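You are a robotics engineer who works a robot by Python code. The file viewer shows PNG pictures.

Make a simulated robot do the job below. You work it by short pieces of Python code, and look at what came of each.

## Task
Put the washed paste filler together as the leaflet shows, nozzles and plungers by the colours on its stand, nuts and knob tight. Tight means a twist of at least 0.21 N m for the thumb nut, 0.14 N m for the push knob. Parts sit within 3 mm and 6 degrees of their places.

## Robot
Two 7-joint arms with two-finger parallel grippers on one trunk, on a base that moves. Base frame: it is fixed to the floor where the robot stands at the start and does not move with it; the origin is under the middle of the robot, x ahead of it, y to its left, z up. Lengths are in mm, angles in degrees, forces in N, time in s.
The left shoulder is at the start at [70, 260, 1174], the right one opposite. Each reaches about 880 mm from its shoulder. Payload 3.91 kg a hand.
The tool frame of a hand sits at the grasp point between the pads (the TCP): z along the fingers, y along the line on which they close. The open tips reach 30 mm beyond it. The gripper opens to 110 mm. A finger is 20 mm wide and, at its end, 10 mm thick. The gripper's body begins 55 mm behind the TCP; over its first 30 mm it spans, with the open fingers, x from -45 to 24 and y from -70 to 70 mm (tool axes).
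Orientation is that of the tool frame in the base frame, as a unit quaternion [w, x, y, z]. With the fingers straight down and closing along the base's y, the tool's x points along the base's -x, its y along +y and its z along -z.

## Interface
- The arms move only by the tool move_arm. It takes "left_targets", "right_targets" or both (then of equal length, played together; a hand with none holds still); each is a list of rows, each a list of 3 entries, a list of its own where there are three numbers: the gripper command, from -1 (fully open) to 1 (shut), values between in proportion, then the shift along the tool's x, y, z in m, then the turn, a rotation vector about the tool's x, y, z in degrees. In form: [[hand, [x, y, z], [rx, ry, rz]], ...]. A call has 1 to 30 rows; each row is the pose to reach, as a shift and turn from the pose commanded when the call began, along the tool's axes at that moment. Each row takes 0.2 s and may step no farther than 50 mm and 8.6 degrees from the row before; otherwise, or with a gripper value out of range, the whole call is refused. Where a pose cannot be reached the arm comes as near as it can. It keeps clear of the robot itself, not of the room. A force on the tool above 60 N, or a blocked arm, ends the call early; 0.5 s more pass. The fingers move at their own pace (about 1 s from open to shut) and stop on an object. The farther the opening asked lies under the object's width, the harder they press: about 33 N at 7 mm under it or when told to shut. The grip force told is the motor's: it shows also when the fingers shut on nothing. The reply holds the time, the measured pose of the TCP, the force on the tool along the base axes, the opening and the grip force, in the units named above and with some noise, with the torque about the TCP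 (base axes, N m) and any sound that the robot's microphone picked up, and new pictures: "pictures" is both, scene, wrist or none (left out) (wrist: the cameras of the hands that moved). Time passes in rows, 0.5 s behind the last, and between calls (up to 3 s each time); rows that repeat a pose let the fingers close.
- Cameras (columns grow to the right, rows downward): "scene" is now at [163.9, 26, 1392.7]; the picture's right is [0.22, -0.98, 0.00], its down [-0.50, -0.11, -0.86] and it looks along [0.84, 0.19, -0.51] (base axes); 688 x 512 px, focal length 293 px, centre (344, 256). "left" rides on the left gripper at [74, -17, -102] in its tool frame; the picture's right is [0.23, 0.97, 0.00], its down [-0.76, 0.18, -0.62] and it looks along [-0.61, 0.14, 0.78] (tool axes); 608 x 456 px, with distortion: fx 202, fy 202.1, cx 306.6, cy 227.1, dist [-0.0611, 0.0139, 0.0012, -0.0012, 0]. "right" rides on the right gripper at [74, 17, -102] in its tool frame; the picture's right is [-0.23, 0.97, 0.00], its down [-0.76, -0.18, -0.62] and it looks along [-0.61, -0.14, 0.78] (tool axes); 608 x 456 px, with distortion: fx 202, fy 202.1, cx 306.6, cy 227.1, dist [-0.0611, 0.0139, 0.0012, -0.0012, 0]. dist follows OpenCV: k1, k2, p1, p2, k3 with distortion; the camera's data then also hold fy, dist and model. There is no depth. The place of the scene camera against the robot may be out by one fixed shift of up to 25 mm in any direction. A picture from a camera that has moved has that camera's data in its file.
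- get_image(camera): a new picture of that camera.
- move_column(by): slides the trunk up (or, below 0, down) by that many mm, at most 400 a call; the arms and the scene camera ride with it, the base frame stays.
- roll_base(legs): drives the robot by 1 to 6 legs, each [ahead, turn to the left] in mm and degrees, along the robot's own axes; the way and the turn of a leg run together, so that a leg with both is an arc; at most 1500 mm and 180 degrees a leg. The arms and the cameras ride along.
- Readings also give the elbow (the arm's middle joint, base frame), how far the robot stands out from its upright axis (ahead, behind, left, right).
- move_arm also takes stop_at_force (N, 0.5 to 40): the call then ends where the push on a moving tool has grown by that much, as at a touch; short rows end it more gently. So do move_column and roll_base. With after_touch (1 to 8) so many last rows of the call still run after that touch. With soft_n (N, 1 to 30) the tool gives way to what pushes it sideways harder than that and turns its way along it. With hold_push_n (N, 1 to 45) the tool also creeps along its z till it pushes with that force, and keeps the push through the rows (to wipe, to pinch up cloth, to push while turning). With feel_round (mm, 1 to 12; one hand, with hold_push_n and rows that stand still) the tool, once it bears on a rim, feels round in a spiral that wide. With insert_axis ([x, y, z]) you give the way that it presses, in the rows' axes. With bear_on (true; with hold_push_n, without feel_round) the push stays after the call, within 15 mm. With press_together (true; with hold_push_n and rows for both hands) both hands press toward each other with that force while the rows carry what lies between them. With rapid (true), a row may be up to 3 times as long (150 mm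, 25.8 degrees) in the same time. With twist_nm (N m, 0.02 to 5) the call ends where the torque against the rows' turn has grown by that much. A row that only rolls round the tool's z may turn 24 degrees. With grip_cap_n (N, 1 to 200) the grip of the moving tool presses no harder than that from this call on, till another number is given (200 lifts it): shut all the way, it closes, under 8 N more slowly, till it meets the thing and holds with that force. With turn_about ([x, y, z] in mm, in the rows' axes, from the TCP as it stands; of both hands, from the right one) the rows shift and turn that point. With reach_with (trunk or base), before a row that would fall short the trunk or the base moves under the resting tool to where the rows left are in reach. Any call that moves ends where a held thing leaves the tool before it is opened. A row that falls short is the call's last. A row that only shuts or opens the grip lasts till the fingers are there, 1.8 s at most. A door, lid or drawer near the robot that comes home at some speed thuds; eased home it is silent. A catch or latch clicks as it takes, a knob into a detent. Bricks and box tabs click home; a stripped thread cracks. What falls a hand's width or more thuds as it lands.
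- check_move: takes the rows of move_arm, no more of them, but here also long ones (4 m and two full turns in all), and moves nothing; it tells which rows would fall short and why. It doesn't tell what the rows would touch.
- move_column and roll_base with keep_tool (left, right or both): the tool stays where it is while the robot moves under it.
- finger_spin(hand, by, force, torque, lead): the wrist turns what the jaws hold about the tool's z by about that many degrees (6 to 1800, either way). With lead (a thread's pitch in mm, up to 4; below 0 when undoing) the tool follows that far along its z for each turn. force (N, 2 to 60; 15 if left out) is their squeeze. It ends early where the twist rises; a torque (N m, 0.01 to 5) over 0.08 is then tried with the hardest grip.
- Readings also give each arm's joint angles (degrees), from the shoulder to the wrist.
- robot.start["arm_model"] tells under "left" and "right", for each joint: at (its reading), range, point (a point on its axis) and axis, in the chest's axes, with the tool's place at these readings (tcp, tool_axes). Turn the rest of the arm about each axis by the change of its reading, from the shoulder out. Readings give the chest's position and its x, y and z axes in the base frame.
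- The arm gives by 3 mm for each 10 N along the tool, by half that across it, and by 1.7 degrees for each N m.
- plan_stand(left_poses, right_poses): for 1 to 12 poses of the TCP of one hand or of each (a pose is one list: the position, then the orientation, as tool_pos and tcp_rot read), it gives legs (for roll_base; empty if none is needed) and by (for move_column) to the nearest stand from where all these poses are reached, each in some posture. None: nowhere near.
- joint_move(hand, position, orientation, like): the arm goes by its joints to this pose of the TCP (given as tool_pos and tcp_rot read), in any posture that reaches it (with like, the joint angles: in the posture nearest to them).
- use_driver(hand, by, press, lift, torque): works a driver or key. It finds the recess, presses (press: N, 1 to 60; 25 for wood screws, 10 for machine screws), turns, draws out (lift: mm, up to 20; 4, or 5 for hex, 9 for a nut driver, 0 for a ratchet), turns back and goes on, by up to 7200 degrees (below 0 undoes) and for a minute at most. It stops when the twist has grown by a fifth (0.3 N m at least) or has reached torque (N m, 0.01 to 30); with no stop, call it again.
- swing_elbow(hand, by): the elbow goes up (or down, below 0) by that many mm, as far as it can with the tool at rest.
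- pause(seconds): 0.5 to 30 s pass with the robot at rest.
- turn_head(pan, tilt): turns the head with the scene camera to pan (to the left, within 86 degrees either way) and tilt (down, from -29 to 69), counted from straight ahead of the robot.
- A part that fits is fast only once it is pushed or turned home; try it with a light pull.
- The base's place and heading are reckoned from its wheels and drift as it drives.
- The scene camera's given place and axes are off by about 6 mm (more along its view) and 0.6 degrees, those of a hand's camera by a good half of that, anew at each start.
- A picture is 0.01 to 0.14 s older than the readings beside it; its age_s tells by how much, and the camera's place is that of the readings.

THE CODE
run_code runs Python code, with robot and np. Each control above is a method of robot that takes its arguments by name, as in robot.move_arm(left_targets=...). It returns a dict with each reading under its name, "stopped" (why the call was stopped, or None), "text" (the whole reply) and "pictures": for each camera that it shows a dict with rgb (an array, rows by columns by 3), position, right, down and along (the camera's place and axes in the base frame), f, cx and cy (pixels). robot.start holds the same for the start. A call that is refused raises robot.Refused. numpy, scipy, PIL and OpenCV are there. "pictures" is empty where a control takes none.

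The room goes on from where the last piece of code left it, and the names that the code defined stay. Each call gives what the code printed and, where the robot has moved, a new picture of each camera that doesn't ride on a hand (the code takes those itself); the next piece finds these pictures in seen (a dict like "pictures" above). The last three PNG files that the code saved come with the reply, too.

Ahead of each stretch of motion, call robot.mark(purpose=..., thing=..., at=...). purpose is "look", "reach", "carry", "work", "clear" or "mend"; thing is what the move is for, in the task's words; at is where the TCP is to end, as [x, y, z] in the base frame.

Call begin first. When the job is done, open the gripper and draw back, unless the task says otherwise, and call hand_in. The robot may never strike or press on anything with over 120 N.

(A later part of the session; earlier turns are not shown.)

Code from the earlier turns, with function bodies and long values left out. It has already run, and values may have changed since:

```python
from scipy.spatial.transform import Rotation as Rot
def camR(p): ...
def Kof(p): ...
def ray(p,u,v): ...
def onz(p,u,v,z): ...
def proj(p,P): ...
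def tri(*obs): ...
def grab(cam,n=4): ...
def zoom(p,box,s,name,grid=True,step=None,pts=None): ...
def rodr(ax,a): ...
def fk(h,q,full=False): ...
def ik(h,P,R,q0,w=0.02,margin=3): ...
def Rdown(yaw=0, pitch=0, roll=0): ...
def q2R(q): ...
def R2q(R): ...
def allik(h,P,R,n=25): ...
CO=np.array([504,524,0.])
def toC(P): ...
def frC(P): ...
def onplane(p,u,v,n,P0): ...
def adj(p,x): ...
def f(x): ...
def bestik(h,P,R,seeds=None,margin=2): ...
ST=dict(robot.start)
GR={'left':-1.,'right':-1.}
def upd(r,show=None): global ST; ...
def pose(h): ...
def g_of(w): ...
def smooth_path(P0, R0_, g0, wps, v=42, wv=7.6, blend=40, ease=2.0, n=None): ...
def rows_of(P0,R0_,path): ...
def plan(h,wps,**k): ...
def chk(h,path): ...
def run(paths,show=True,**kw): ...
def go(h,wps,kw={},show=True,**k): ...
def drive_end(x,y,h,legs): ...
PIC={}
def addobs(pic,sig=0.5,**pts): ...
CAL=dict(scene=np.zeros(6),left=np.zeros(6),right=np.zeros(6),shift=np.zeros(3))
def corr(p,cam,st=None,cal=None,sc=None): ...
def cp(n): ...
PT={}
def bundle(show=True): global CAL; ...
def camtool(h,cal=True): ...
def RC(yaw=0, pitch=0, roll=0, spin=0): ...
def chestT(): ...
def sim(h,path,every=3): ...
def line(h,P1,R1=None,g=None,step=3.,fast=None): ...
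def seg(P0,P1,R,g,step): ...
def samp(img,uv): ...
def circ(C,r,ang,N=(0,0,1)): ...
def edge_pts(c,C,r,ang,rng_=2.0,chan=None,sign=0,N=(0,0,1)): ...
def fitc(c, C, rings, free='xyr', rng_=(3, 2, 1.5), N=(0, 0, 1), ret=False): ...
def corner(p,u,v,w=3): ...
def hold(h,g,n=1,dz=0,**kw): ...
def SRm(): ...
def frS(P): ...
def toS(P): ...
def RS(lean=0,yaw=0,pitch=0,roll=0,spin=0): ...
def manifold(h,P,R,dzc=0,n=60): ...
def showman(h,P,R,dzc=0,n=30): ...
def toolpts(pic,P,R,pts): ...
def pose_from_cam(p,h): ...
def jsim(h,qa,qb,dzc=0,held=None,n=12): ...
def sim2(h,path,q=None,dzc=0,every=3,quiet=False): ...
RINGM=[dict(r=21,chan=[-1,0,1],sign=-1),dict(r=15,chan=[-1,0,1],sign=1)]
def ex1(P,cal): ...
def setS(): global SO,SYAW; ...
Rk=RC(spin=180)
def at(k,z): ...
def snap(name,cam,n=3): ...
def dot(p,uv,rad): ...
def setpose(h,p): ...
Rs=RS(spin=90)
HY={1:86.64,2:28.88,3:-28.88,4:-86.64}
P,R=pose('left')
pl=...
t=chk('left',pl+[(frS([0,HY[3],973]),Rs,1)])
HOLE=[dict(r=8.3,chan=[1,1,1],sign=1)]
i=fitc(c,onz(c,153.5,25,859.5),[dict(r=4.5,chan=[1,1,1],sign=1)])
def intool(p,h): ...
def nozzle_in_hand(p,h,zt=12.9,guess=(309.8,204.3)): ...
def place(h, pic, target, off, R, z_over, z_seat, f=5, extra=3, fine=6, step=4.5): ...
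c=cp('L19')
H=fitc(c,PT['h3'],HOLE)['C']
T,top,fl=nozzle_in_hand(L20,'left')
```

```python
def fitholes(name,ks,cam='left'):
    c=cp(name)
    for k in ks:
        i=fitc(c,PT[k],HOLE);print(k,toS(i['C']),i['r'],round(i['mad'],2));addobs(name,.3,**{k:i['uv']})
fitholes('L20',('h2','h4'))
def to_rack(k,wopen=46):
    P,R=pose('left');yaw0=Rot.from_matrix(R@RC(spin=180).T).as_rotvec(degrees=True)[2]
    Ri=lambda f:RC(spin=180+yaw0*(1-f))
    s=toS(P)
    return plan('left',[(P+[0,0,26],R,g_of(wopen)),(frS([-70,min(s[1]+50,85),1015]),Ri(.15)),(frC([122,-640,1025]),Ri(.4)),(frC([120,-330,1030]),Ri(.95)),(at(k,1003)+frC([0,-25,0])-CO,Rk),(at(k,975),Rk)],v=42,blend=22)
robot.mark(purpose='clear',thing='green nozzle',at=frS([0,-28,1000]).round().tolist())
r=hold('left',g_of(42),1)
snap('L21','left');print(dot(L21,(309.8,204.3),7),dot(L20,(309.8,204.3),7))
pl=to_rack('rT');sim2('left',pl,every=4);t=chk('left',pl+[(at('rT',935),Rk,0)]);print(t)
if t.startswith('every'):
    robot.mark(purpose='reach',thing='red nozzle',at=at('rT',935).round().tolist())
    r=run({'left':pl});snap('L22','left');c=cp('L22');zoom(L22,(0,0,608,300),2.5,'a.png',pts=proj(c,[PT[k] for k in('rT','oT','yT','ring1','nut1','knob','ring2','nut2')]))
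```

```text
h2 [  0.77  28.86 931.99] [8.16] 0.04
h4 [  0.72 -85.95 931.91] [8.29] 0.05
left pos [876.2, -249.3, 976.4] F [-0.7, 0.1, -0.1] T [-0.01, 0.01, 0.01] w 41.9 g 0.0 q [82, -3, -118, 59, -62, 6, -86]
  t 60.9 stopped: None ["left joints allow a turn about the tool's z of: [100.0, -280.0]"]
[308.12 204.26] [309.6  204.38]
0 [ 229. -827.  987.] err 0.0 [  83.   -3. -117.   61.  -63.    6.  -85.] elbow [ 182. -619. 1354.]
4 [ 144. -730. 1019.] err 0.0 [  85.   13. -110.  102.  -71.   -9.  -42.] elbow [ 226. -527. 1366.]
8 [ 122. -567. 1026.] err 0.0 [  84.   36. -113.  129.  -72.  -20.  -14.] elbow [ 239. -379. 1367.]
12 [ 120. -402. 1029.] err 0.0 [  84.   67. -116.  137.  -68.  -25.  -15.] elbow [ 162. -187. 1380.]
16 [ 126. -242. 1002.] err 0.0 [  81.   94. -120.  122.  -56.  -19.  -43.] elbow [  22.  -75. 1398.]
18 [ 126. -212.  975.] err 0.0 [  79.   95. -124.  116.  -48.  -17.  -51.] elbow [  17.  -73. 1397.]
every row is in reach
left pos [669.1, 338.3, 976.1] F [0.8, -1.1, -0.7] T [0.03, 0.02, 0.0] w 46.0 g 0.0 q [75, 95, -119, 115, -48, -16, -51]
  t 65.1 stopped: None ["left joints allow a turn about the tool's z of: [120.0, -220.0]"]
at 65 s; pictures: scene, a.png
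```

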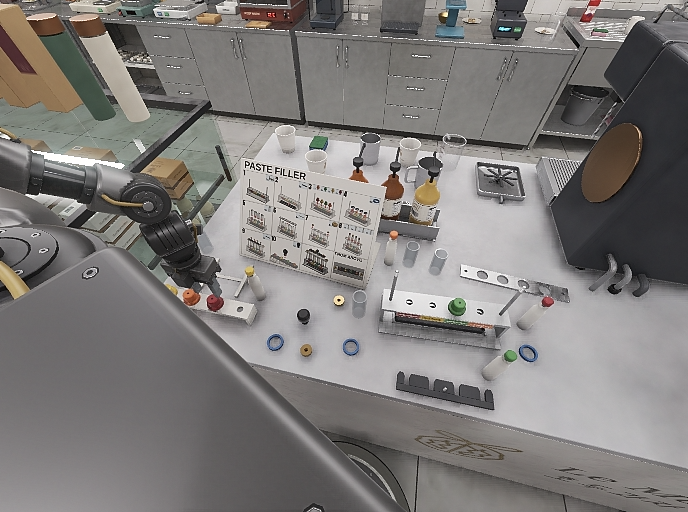

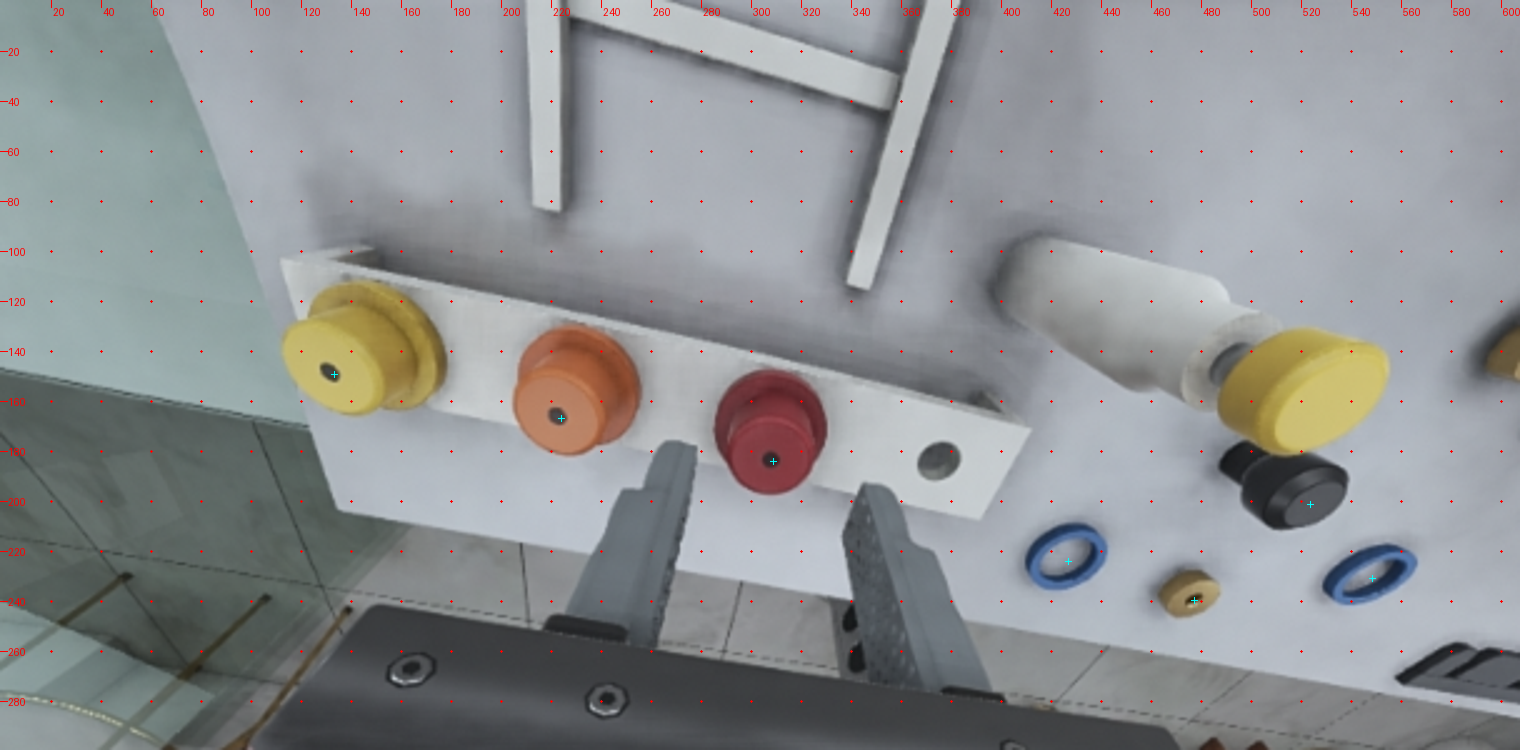

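```python
def pick_nozzle(k,name,name2):
    p=PIC[name][0];c=cp(name);uv=dot(p,proj(c,PT[k]),6);addobs(name,.35,**{k:uv})
    setpose('left',p);T=onz(c,*uv,922.6);print('top',toC(T));G=T+[0,0,12]
    run({'left':plan('left',[(G,Rk,g_of(38))],v=16)},show=False)
    r=hold('left',1,1,grip_cap_n=20)
    snap(name2,'left');zt=pose_from_cam(PIC[name2][0],'left')[0][2]-922.6;print('zt',zt)
    return zt
def to_stand(hn,spin,dy,z=1032):
    P,R=pose('left');d=spin-180
    return plan('left',[(P+[0,0,60],R),(frC([120,min(toC(P)[1]-60,-300),1030]),RC(spin=180+.1*d)),(frC([125,-600,1035]),RC(spin=180+.62*d)),(frS([-75,min(HY[hn]+dy+20,65),1035]),RS(spin=180+.92*d)),(frS([0,HY[hn]+dy,z]),RS(spin=spin))],v=42,blend=25,ease=2.5)
c=cp('L22');addobs('L22',.35,oT=dot(L22,(222,165.5),6),yT=dot(L22,(131,148),7),ring1=fitc(c,PT['ring1'],RINGM)['uv'],ring2=fitc(c,PT['ring2'],RINGM)['uv'])
zt=pick_nozzle('rT','L22','L23');T,top,fl=nozzle_in_hand(L23,'left',zt)
pl=to_stand(1,270,-14);sim2('left',pl,every=4);t=chk('left',pl+[(frS([0,HY[1],973]),RS(spin=270),1)]);print(t)
if t.startswith('every') and ST['left_gripper_width']>27:
    robot.mark(purpose='carry',thing='red nozzle',at=frS([0,HY[1],975]).round().tolist())
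    r=run({'left':pl});print(toS(r['left_tool_pos']))
    snap('L24','left');c=cp('L24');zoom(L24,(60,0,560,300),3.5,'a.png',pts=proj(c,[PT[k] for k in('h1','h2','h4','pLb','pLt','b2','b3','b4','stud','ring2','nut2','nut1','knob')]))
```

```text
top [ 127.05 -210.55  922.6 ]
left pos [666.3, 338.6, 935.7] F [0.5, 0.0, 0.3] T [0.03, -0.01, 0.0] w 28.8 g 18.9 q [70, 89, -124, 111, -38, -17, -52]
  t 67.6 stopped: None ["left joints allow a turn about the tool's z of: [120.0, -220.0]"]
zt 11.360582878228684
dot [ 0.51  0.28 11.36] top edge [ 1.03  0.07 12.36] [14.35] flange [ 0.19  0.14 40.36] [21.] 0.06472707673679394
0 [ 127. -211.  944.] err 0.0 [  71.   90. -123.  112.  -40.  -17.  -51.] elbow [  40.  -84. 1387.]
4 [ 121. -295. 1026.] err 0.0 [  79.   89. -111.  131.  -65.  -21.  -18.] elbow [  57.  -93. 1393.]
8 [ 123. -455. 1033.] err 0.0 [  82.   57. -111.  137.  -74.  -23.   46.] elbow [ 198. -243. 1366.]
12 [ 127. -612. 1035.] err 0.0 [  83.   30. -107.  124.  -76.  -16.   87.] elbow [ 241. -417. 1361.]
16 [ 159. -734. 1035.] err 0.0 [  83.   14. -103.  100.  -77.   -9.  107.] elbow [ 227. -518. 1358.]
19 [ 224. -727. 1032.] err 0.0 [  84.   17. -103.   88.  -75.   -6.  100.] elbow [ 232. -502. 1362.]
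every row is in reach
left pos [854.7, -152.2, 1031.8] F [-0.3, 0.0, -0.1] T [0.02, 0.0, -0.02] w 28.8 g 18.9 q [86, 16, -109, 88, -70, -3, 101]
  t 72.1 stopped: None ["left joints allow a turn about the tool's z of: [290.0, -70.0]"]
[   1.4    71.71 1031.8 ]
at 72 s; pictures: scene, a.png
```

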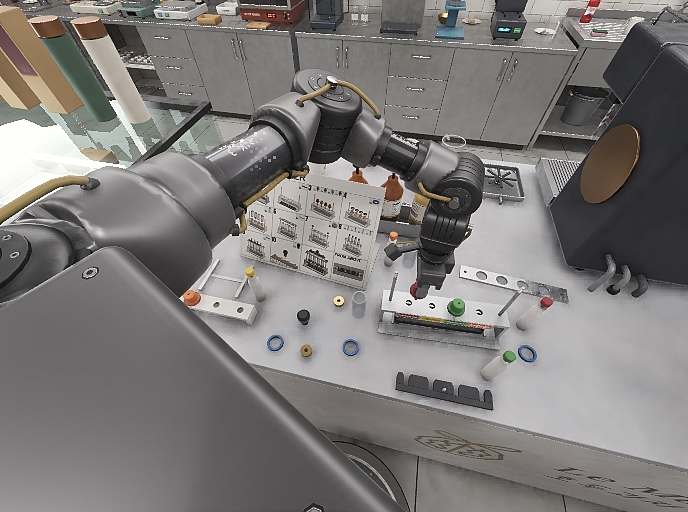

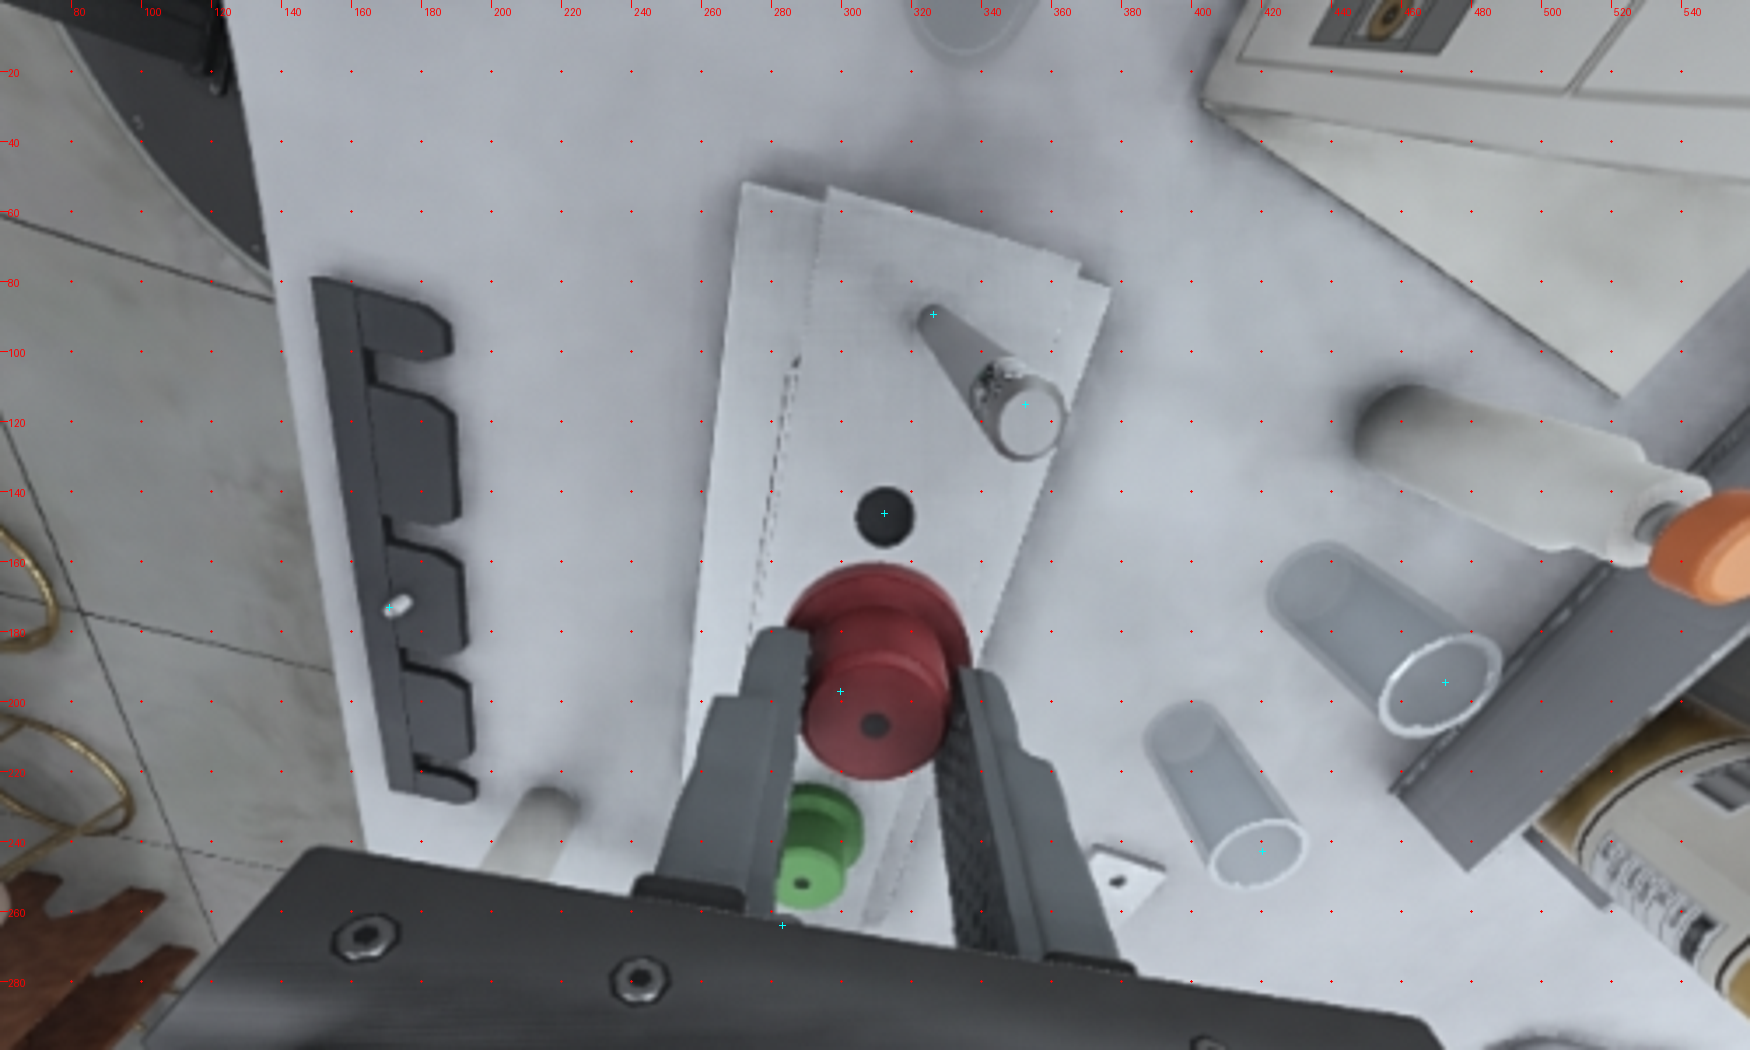

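```python
BARM=[dict(r=18.7,chan=[1,1,1],sign=-1),dict(r=15.8,chan=[1,1,1],sign=1)]
c=cp('L24');fitholes('L24',('h1',))
for k in('b3','b4'):
    i=fitc(c,PT[k],BARM,rng_=(2,1.5,1.2));print(k,toC(i['C']),i['r'],i['mad']);addobs('L24',.4,**{k:i['uv']})
i=fitc(c,onz(c,353.5,120,1057),[dict(r=3.2,chan=[1,1,1],sign=-1)],rng_=(2,1.5));print('post top',toS(i['C']),i['r']);addobs('L24',.5,pLt=i['uv'])
addobs('L24',.6,stud=(171.3,173),plL=(378.7,251),sFL=(271.7,51),dFL=(296,52.5),dBL=(368.5,74),barL=(148.5,78.5),barR=(171,225.3))
SD=bundle(False);setS();print(CAL['left'],toS(PT['pLt']))
T,top,fl=nozzle_in_hand(L24,'left',zt)
H=fitc(cp('L24'),PT['h1'],HOLE)['C'];print(toS(H))
r=place('left',L24,H,(T[:2]+fl['C'][:2])/2,RS(spin=270),1013,962.3+zt)
snap('L25','left');T,top,fl=nozzle_in_hand(L25,'left',zt);print(toS(pose_from_cam(L25,'left')[0]))
zoom(L25,(160,0,460,300),3,'a.png')
```

```text
h1 [  0.49  85.58 932.02] [8.17] 0.07
b3 [ 409.46 -708.06  936.22] [18.98 15.62] 0.14445397440767072
b4 [ 399.2  -789.99  935.3 ] [19.3  15.75] 0.1439571406934797
post top [   0.38  133.51 1057.  ] [2.85]
S [ 228.9  -799.74    0.  ] 13.755508627107043 pitch 57.76017410351927 z 932.0048056836317
[-1.09  0.93  2.26 -0.01 -0.21 -0.18] [   0.09  134.75 1056.22]
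dot [ 1.08  0.28 11.36] top edge [ 1.49 -0.   12.36] [14.36] flange [ 0.64  0.1  40.36] [21.] 0.10427136622026739
[ -0.01  86.65 932.03]
left pos [850.9, -139.8, 975.9] F [0.0, 0.1, -0.4] T [-0.01, 0.04, -0.03] w 28.8 g 19.2 q [80, 17, -111, 85, -65, -8, 97]
  t 76.7 stopped: stopped in row 14 (left hand): the force on the tool changed by as much as was asked; the commanded pose now lies on the row's line, as far along as the tool got ["left joints allow a turn about the tool's z of: [280.0, -80.0]", "stopped in row 14 (left hand): the force on the tool changed by as much as was asked; the commanded pose now lies on the row's line, as far along as the tool got"]
aim [ -0.2   85.79 973.66] got [  0.25  85.14 975.9 ]
dot [ 1.07  0.35 11.36] top edge [ 1.46 -0.01 12.36] [14.32] flange [ 0.74  0.07 40.36] [21.] 0.10458543987910632
[ -0.68  86.12 974.11]
at 77 s; pictures: scene, a.png
```

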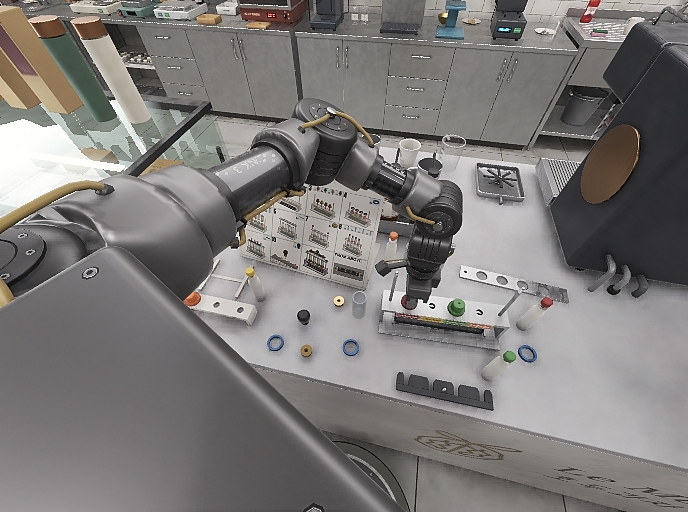

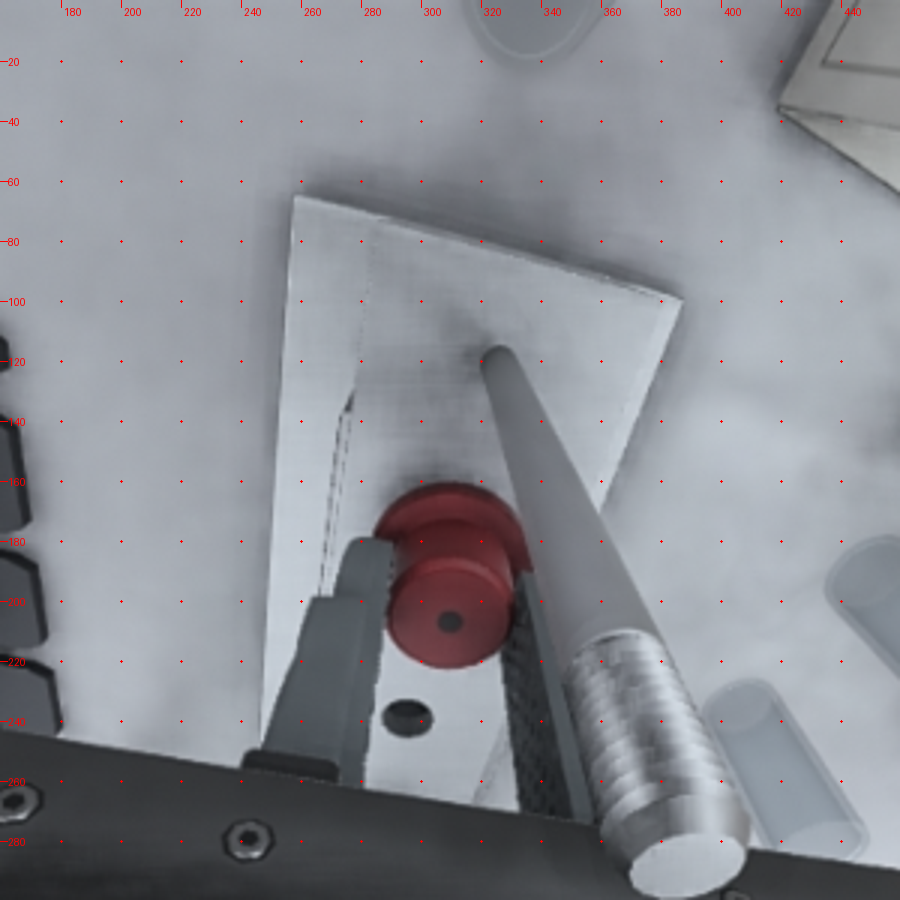

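```python
def nozzle_cycle(prev,k,colour,hn,spin,dy,n1,n2,n3):
    robot.mark(purpose='clear',thing=prev+' nozzle',at=(pose('left')[0]+[0,0,26]).round().tolist())
    hold('left',g_of(42),1,show=False)
    pl=to_rack(k);sim2('left',pl,every=6);t=chk('left',pl+[(at(k,935),Rk,0)]);print(t)
    if not t.startswith('every'): return
    robot.mark(purpose='reach',thing=colour+' nozzle',at=at(k,935).round().tolist())
    r=run({'left':pl});snap(n1,'left')
    if r['stopped']: return
    zt=pick_nozzle(k,n1,n2);nozzle_in_hand(PIC[n2][0],'left',zt)
    pl=to_stand(hn,spin,dy);sim2('left',pl,every=6);t=chk('left',pl+[(frS([0,HY[hn],973]),RS(spin=spin),1)]);print(t)
    if t.startswith('every') and ST['left_gripper_width']>27:
        robot.mark(purpose='carry',thing=colour+' nozzle',at=frS([0,HY[hn],975]).round().tolist())
        r=run({'left':pl});print(toS(r['left_tool_pos']))
        p=snap(n3,'left');c=cp(n3);zoom(p,(60,0,560,300),3,'a.png',pts=proj(c,[PT[k] for k in('h%d'%hn,'pRb','pRt','pG','b3','b4','stud','ring3','plL','pR')]))
    return zt
zt=nozzle_cycle('red','oT','orange',4,90,14,'L26','L27','L28')
```

```text
0 [ 224. -715.  986.] err 0.0 [  81.   17. -111.   86.  -66.   -7.   98.] elbow [ 228. -501. 1349.]
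6 [ 122. -623. 1025.] err 0.0 [  86.   26. -114.  122.  -69.  -17.   82.] elbow [ 240. -441. 1377.]
12 [ 120. -375. 1029.] err 0.0 [  86.   72. -121.  136.  -65.  -24.    5.] elbow [ 139. -160. 1391.]
18 [ 127. -148.  983.] err 0.0 [  84.  102. -126.  108.  -50.  -11.  -63.] elbow [ -25.  -58. 1402.]
19 [ 127. -141.  975.] err 0.0 [  84.  101. -128.  106.  -47.  -10.  -64.] elbow [ -22.  -59. 1402.]
every row is in reach
left pos [653.1, 410.2, 977.6] F [-0.4, -0.4, 0.3] T [-0.05, 0.01, 0.0] w 45.8 g 0.1 q [82, 102, -125, 106, -48, -10, -64]
  t 81.7 stopped: None ["left joints allow a turn about the tool's z of: [110.0, -240.0]"]
top [ 127.57 -139.89  922.6 ]
left pos [655.6, 407.4, 935.1] F [0.2, 2.2, 0.0] T [0.11, -0.02, 0.03] w 28.8 g 18.3 q [74, 94, -131, 101, -34, -8, -62]
  t 84.0 stopped: None ["left joints allow a turn about the tool's z of: [110.0, -230.0]"]
zt 12.001206302892001
dot [-1.15  0.33 12.  ] top edge [-0.63  0.12 13.  ] [14.56] flange [-1.09 -0.04 41.  ] [21.] 0.08303269861994736
0 [ 129. -142.  943.] err 0.0 [  75.   95. -129.  102.  -37.   -8.  -63.] elbow [  11.  -71. 1399.]
6 [ 120. -319. 1030.] err 0.0 [  81.   84. -114.  133.  -65.  -22.  -33.] elbow [  79. -109. 1393.]
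12 [ 124. -570. 1034.] err 0.0 [  83.   36. -110.  128.  -74.  -19.  -25.] elbow [ 237. -377. 1368.]
18 [ 153. -820. 1035.] err 0.0 [  86.    1. -108.   83.  -71.   -2.  -58.] elbow [ 194. -602. 1378.]
22 [ 233. -872. 1032.] err 0.0 [  87.  -10. -119.   49.  -66.   15.  -88.] elbow [ 154. -662. 1380.]
every row is in reach
left pos [889.0, -294.9, 1033.2] F [0.4, -0.1, -0.2] T [0.03, 0.02, 0.0] w 28.8 g 18.4 q [87, -11, -120, 49, -65, 16, -87]
  t 89.1 stopped: None ["left joints allow a turn about the tool's z of: [100.0, -280.0]"]
[   0.38  -74.57 1033.2 ]
at 89 s; pictures: scene, a.png
```

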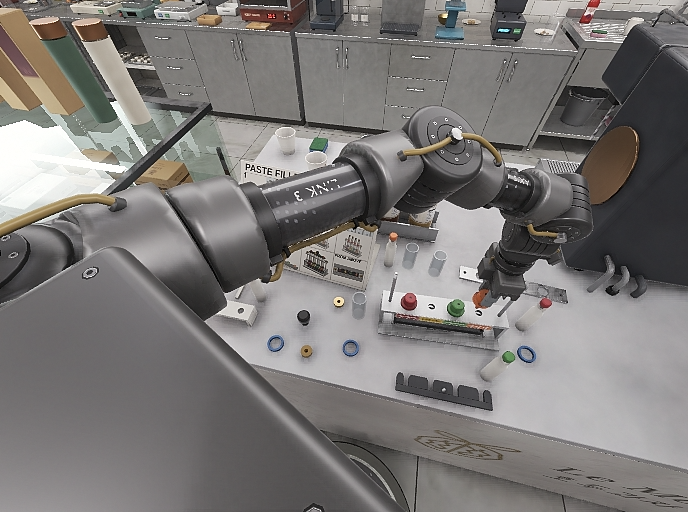

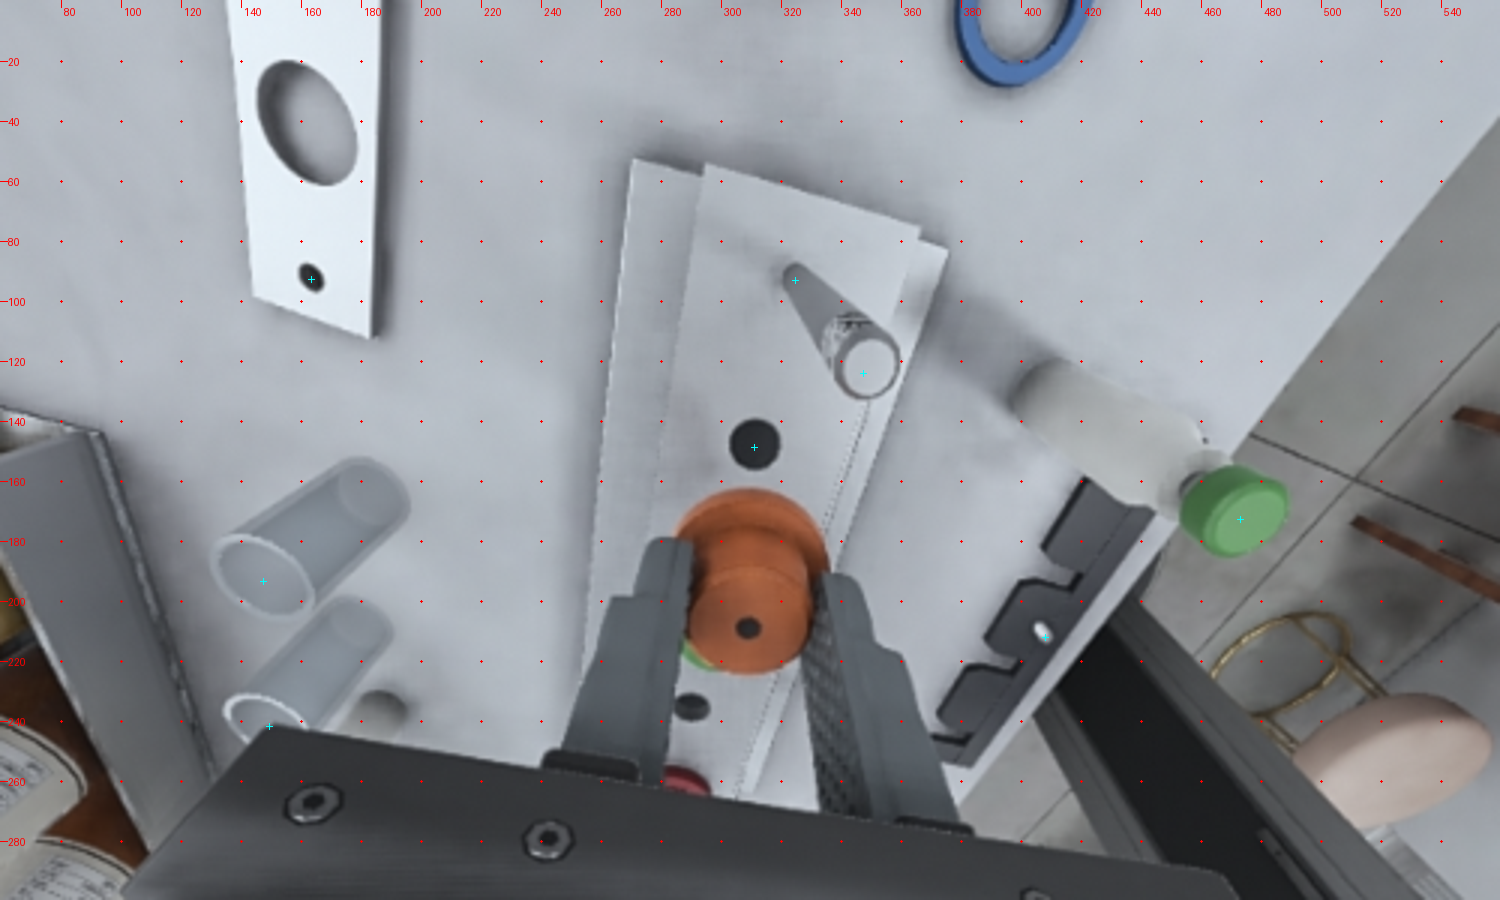

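```python
c=cp('L28');fitholes('L28',('h4','h2'))
i=fitc(c,onz(c,349.3,121.5,1056.5),[dict(r=2.9,chan=[1,1,1],sign=-1)],rng_=(2,1.5));print('post top',toS(i['C']),i['r']);addobs('L28',.5,pRt=i['uv'])
i=fitc(c,PT['plL'],[dict(r=4.6,chan=[1,1,1],sign=1)]);addobs('L28',.4,plL=i['uv'],dFR=(366.3,75.3),sFR=(375.5,83))
i=fitc(c,onz(c,162,40,859.5),[dict(r=16.5)]);print('plate hole',toC(i['C']),i['r'],toC(PT['plL']))
T,top,fl=nozzle_in_hand(L28,'left',zt,(309,208.7))
H=fitc(c,PT['h4'],HOLE)['C']
r=place('left',L28,H,(T[:2]+fl['C'][:2])/2,RS(spin=90),1013,962.5+zt)
snap('L29','left');T,top,fl=nozzle_in_hand(L29,'left',zt,(309,208.7));print(toS(pose_from_cam(L29,'left')[0]))
zoom(L29,(160,0,460,300),3,'a.png')
```

```text
h4 [ -0.09 -87.34 931.98] [8.24] 0.06
h2 [ -0.59  28.47 932.02] [7.93] 0.1
post top [  -0.31 -135.46 1056.5 ] [2.92]
plate hole [ 408.07 -927.7   859.5 ] [16.35] [ 412.11 -879.42  859.66]
dot [-1.09  0.21 12.  ] top edge [-0.88  0.39 13.  ] [14.13] flange [-1.19 -0.   41.  ] [21.] 0.12819648012991836
left pos [892.2, -308.4, 974.6] F [0.2, -0.5, 3.2] T [-0.01, 0.07, -0.01] w 28.8 g 18.5 q [78, -20, -132, 28, -59, 26, -92]
  t 93.3 stopped: None ["left joints allow a turn about the tool's z of: [100.0, -270.0]"]
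aim [  0.01 -88.48 974.5 ] got [  0.28 -88.44 974.6 ]
dot [-1.04  0.24 12.  ] top edge [-2.23  0.36 13.  ] [13.31] flange [-1.07 -0.08 41.  ] [21.] 0.10076878034479284
[  0.15 -88.34 974.03]
at 93 s; pictures: scene, a.png
```

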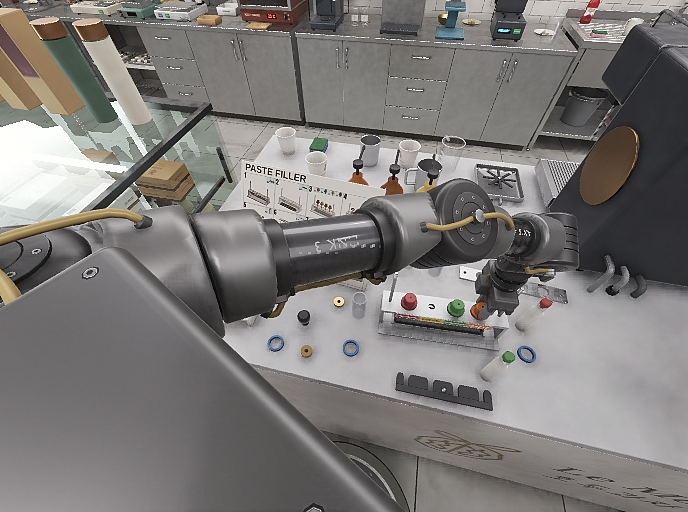

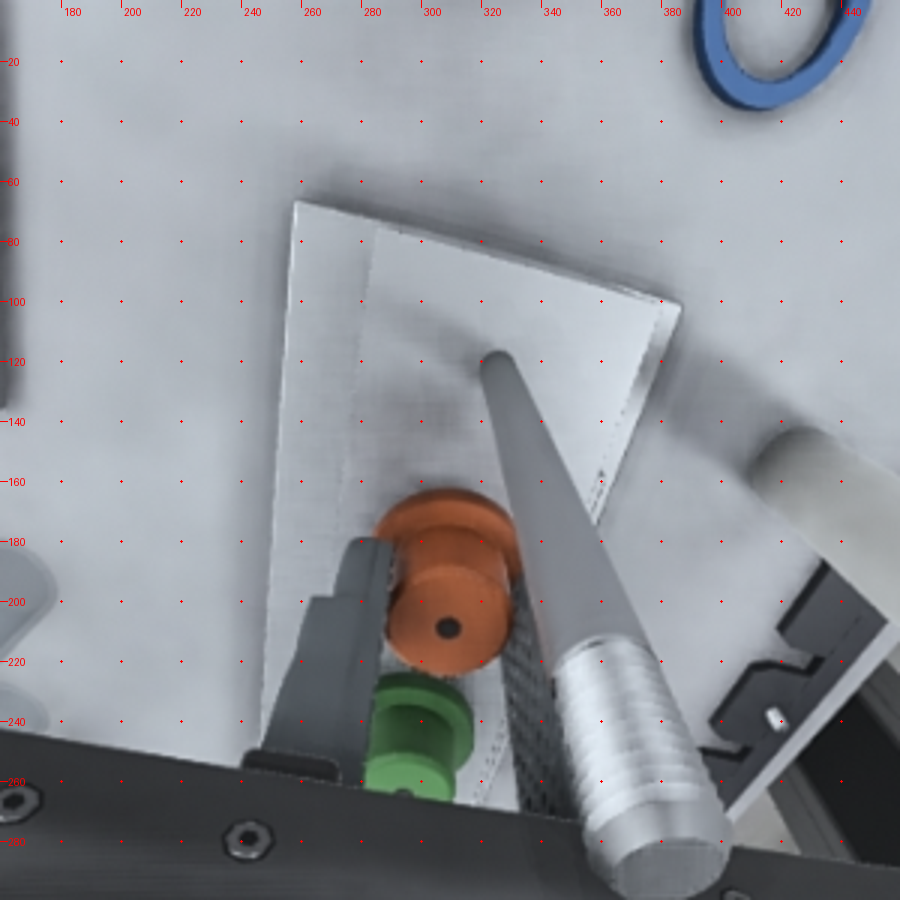

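```python
X,e=tri((cp('S0'),235.5,158),(cp('S3'),177,9),(cp('S5'),208,100));print('case top far corner',toC(X),e)
print([toC(onz(cp('S0'),*uv,X[2])) for uv in((55,264),(150,207))])
if toC(X)[1]>15:
    zt=nozzle_cycle('orange','yT','yellow',2,90,14,'L30','L31','L32')
```

```text
case top far corner [ 711.49   26.36 1149.84] [2.88 1.55 4.2 ]
[array([ -57.22,   26.02, 1149.84]), array([ 189.66,   29.19, 1149.84])]
0 [ 236. -888.  985.] err 0.0 [  80.  -18. -129.   32.  -61.   24.  -91.] elbow [ 114. -695. 1338.]
6 [ 136. -713. 1021.] err 0.0 [  86.   15. -113.  106.  -68.  -11.  -34.] elbow [ 229. -518. 1378.]
12 [ 121. -468. 1028.] err 0.0 [  85.   53. -120.  135.  -67.  -25.  -13.] elbow [ 211. -269. 1383.]
18 [ 123. -222. 1018.] err 0.0 [  86.   99. -121.  122.  -59.  -17.  -49.] elbow [  -3.  -66. 1405.]
23 [127. -72. 975.] err 0.0 [  85.  104. -129.   94.  -46.   -2.  -76.] elbow [ -39.  -54. 1406.]
every row is in reach
left pos [639.9, 477.3, 973.7] F [-1.1, -0.1, -0.2] T [-0.01, -0.02, 0.0] w 46.0 g 0.1 q [78, 103, -126, 94, -42, -1, -74]
  t 99.8 stopped: None ["left joints allow a turn about the tool's z of: [100.0, -260.0]"]
top [127.85 -70.84 922.6 ]
left pos [643.3, 476.3, 934.7] F [-0.1, -0.1, -0.3] T [0.0, -0.02, 0.04] w 28.9 g 18.5 q [71, 95, -132, 90, -29, 2, -70]
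  t 102.2 stopped: None ["left joints allow a turn about the tool's z of: [100.0, -240.0]"]
zt 12.095982429590435
dot [-0.62  0.26 12.1 ] top edge [-0.12  0.14 13.1 ] [14.74] flange [-0.66 -0.   41.1 ] [21.] 0.1479957591328086
0 [129. -72. 943.] err 0.0 [  71.   97. -130.   91.  -32.    1.  -71.] elbow [   1.  -67. 1407.]
6 [ 122. -249. 1022.] err 0.0 [  75.   95. -111.  125.  -59.  -19.  -47.] elbow [  21.  -75. 1409.]
12 [ 123. -498. 1033.] err 0.0 [  80.   49. -108.  134.  -75.  -23.  -22.] elbow [ 217. -293. 1361.]
18 [ 159. -739. 1035.] err 0.0 [  83.   14. -105.   99.  -74.   -9.  -59.] elbow [ 226. -526. 1368.]
21 [ 226. -757. 1032.] err 0.0 [  85.   12. -108.   82.  -71.   -2.  -81.] elbow [ 224. -537. 1378.]
every row is in reach
left pos [862.8, -180.4, 1031.0] F [-0.3, 0.2, 0.2] T [0.0, -0.01, -0.01] w 28.9 g 18.1 q [88, 10, -114, 82, -65, 2, -78]
  t 107.2 stopped: None ["left joints allow a turn about the tool's z of: [110.0, -260.0]"]
[   2.16   42.88 1031.  ]
at 107 s; pictures: scene, a.png
```

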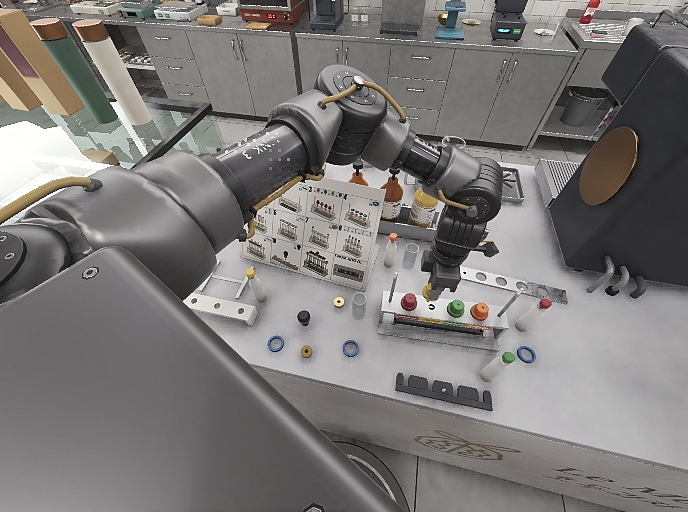

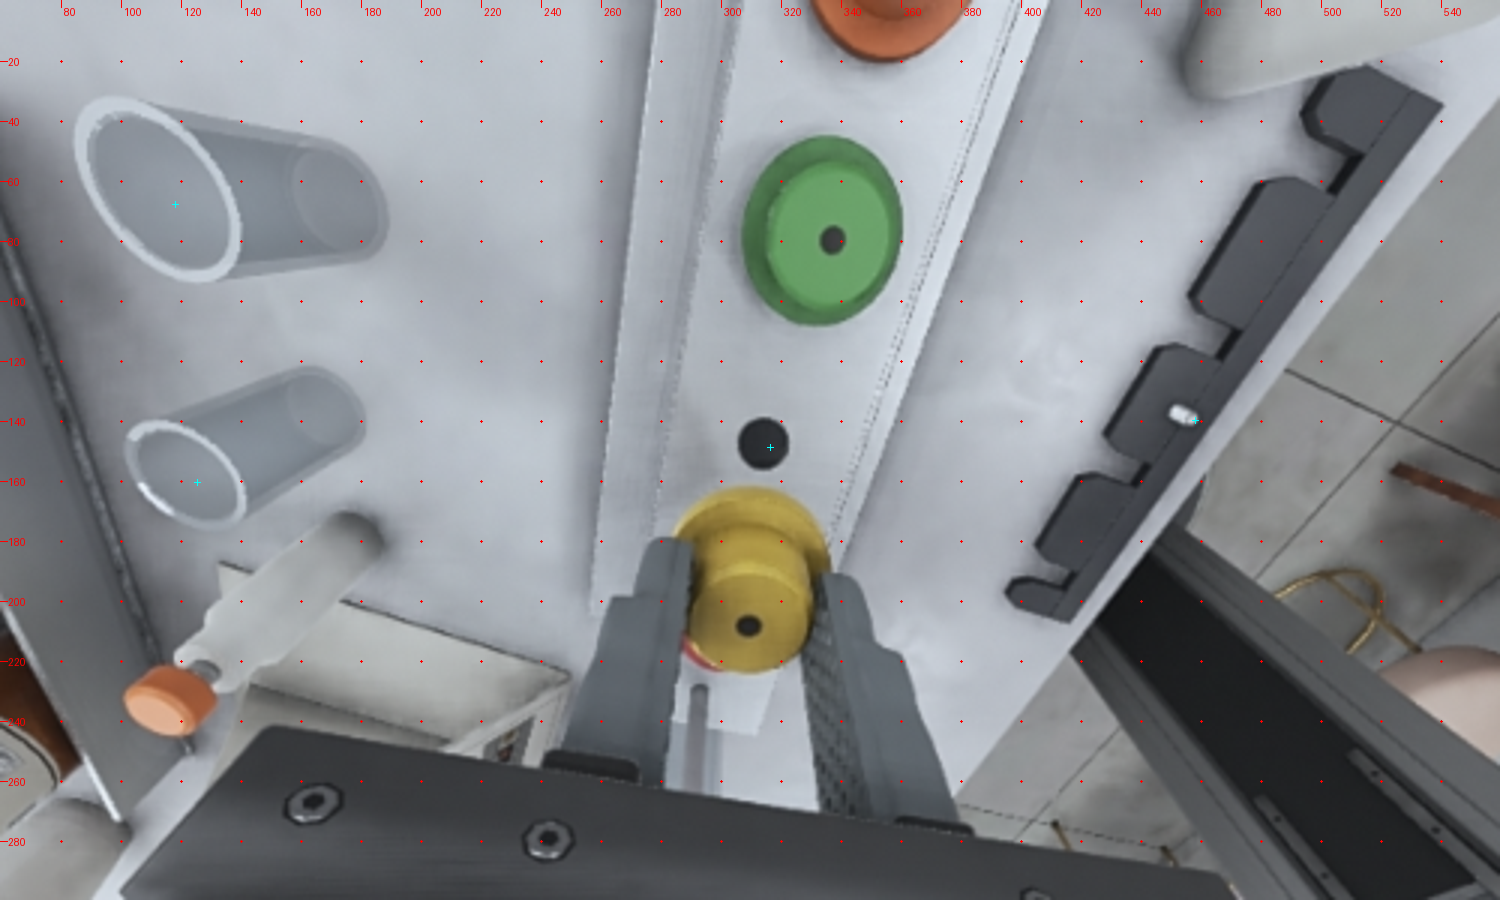

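```python
print(ST['robot x, y, heading'],ST['chest position'])
c=cp('L32');i=fitc(c,onz(c,313.7,147.2,932),HOLE);H=i['C'];print(toS(H),i['r'])
print('green top',toS(onz(c,*dot(L32,(336.7,79.3),7),962.3)))
for k,uv in(('b3',(121,157)),('b4',(111.5,62))): i=fitc(c,onz(c,*uv,936),BARM);print(k,toC(i['C']),toC(PT[k]))
T,top,fl=nozzle_in_hand(L32,'left',zt,(309,207.7))
r=place('left',L32,H,(T[:2]+fl['C'][:2])/2,RS(spin=90),1013,962.3+zt)
snap('L33','left');T,top,fl=nozzle_in_hand(L33,'left',zt,(309,208));print(toS(pose_from_cam(L33,'left')[0]))
zoom(L33,(160,0,460,300),3,'a.png')
```

```text
[311.0, -143.6, -15.1] [309.1, -146.2, 1420.5]
[  2.56  28.43 932.  ] [8.28]
green top [  2.18 -29.5  962.3 ]
b3 [ 413.58 -706.99  936.  ] [ 409.62 -707.02  936.76]
b4 [ 401.63 -788.79  936.  ] [ 398.33 -788.3   936.39]
dot [-0.59  0.22 12.1 ] top edge [ 1.11 -0.67 13.1 ] [16.05] flange [-0.73  0.17 41.1 ] [21.] 0.1147519343217005
left pos [865.6, -195.0, 974.6] F [0.7, 0.0, -0.6] T [-0.01, -0.01, 0.0] w 28.9 g 18.2 q [82, 6, -117, 72, -61, 1, -84]
  t 111.9 stopped: stopped in row 14 (left hand): the force on the tool changed by as much as was asked; the commanded pose now lies on the row's line, as far along as the tool got ["left joints allow a turn about the tool's z of: [100.0, -270.0]", "stopped in row 14 (left hand): the force on the tool changed by as much as was asked; the commanded pose now lies on the row's line, as far along as the tool got"]
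aim [  2.76  27.77 974.4 ] got [  1.41  28.03 974.6 ]
dot [-0.58  0.24 12.1 ] top edge [-4.   -0.02 13.1 ] [11.67] flange [-0.49  0.18 41.1 ] [21.] 0.05901469454450099
[  0.32  28.03 974.66]
at 112 s; pictures: scene, a.png
```

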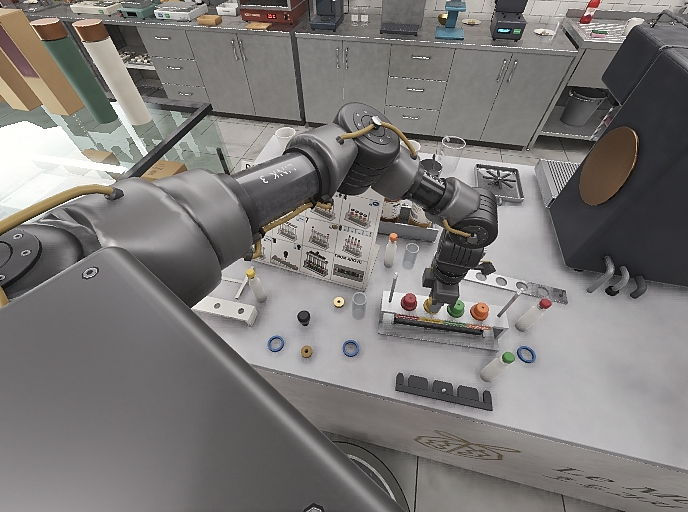

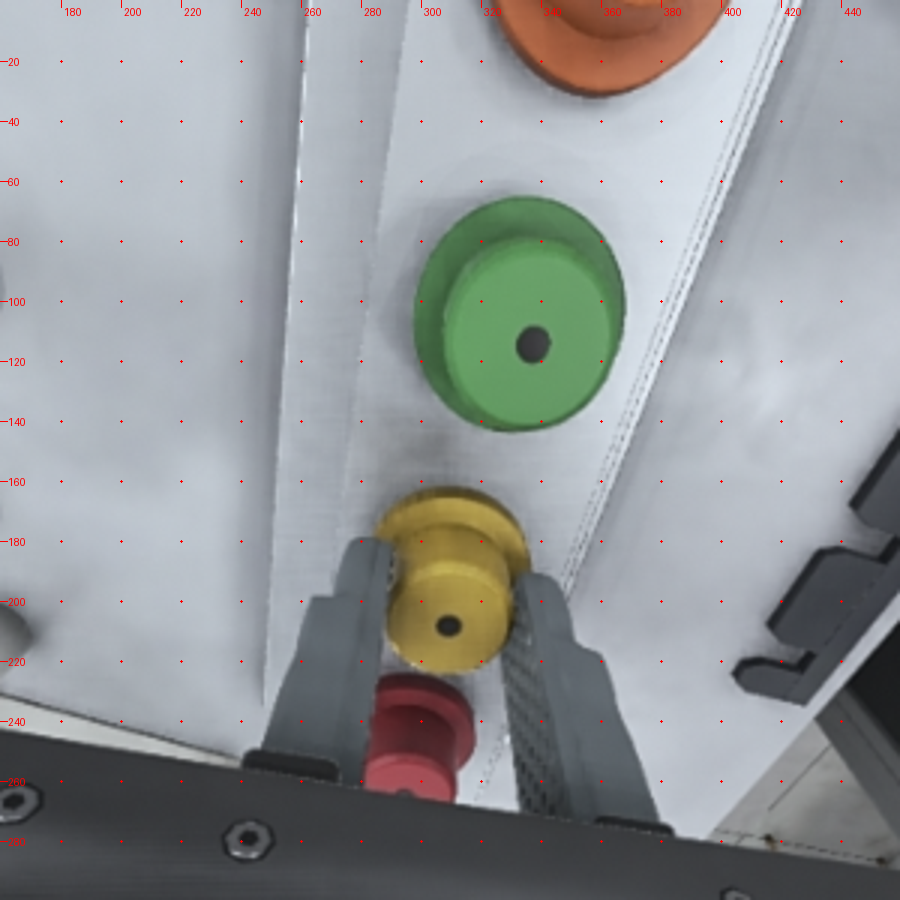

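```python
c=cp('L6');i=fitc(c,onz(c,470.6,61.2,859),RINGM);b=fitc(c,i['C']-[0,0,6.5],[dict(r=21,ang=np.arange(95,200,4.),chan=[1,1,1],sign=1)],free='z');print('ring height',i['C'][2]-b['C'][2],i['r'])
robot.mark(purpose='clear',thing='yellow nozzle',at=(pose('left')[0]+[0,0,26]).round().tolist())
hold('left',g_of(42),1,show=False)
Rs=RS(spin=90);P,R=pose('left')
pl=plan('left',[(P+[0,0,30],Rs,g_of(50)),(frS([-95,60,1005]),Rs,g_of(54)),(at('ring2',975)+frC([0,-25,0])-CO,Rs),(at('ring2',925),Rs)],v=40,blend=22)
sim2('left',pl,every=4);t=chk('left',pl+[(at('ring2',882),Rs,0)]);print(t)
if t.startswith('every'):
    robot.mark(purpose='reach',thing='ring',at=at('ring2',883).round().tolist())
    r=run({'left':pl});snap('L34','left');snap('S14','scene');c=cp('L34');i=fitc(c,PT['ring2'],RINGM);print(toC(i['C']),i['r'],i['mad'])
    zoom(L34,(0,0,608,300),2.5,'a.png',pts=i['out']);zoom(S14,(360,270,540,380),8,'b.png')
```

```text
ring height 7.525043268204854 [21.04 15.47]
0 [ 228. -772.  983.] err 0.0 [  83.    7. -117.   73.  -62.    1.  -83.] elbow [ 209. -565. 1361.]
4 [ 129. -732. 1002.] err 0.0 [  84.   11. -114.  101.  -66.  -11.  -62.] elbow [ 219. -540. 1366.]
8 [ 105. -603.  957.] err 0.0 [  78.   26. -121.  117.  -61.  -26.  -64.] elbow [ 232. -435. 1331.]
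10 [ 105. -587.  925.] err 0.0 [  74.   28. -122.  113.  -57.  -28.  -70.] elbow [ 226. -419. 1309.]
every row is in reach
left pos [710.5, -35.0, 927.2] F [-0.4, 0.3, -0.5] T [0.01, 0.04, -0.01] w 53.7 g 0.1 q [74, 28, -122, 114, -59, -28, -70]
  t 115.4 stopped: None ["left joints allow a turn about the tool's z of: [110.0, -240.0]"]
[ 106.01 -586.93  858.45] [21.21 15.39] 0.1756453125594663
at 115 s; pictures: scene, a.png, b.png
```

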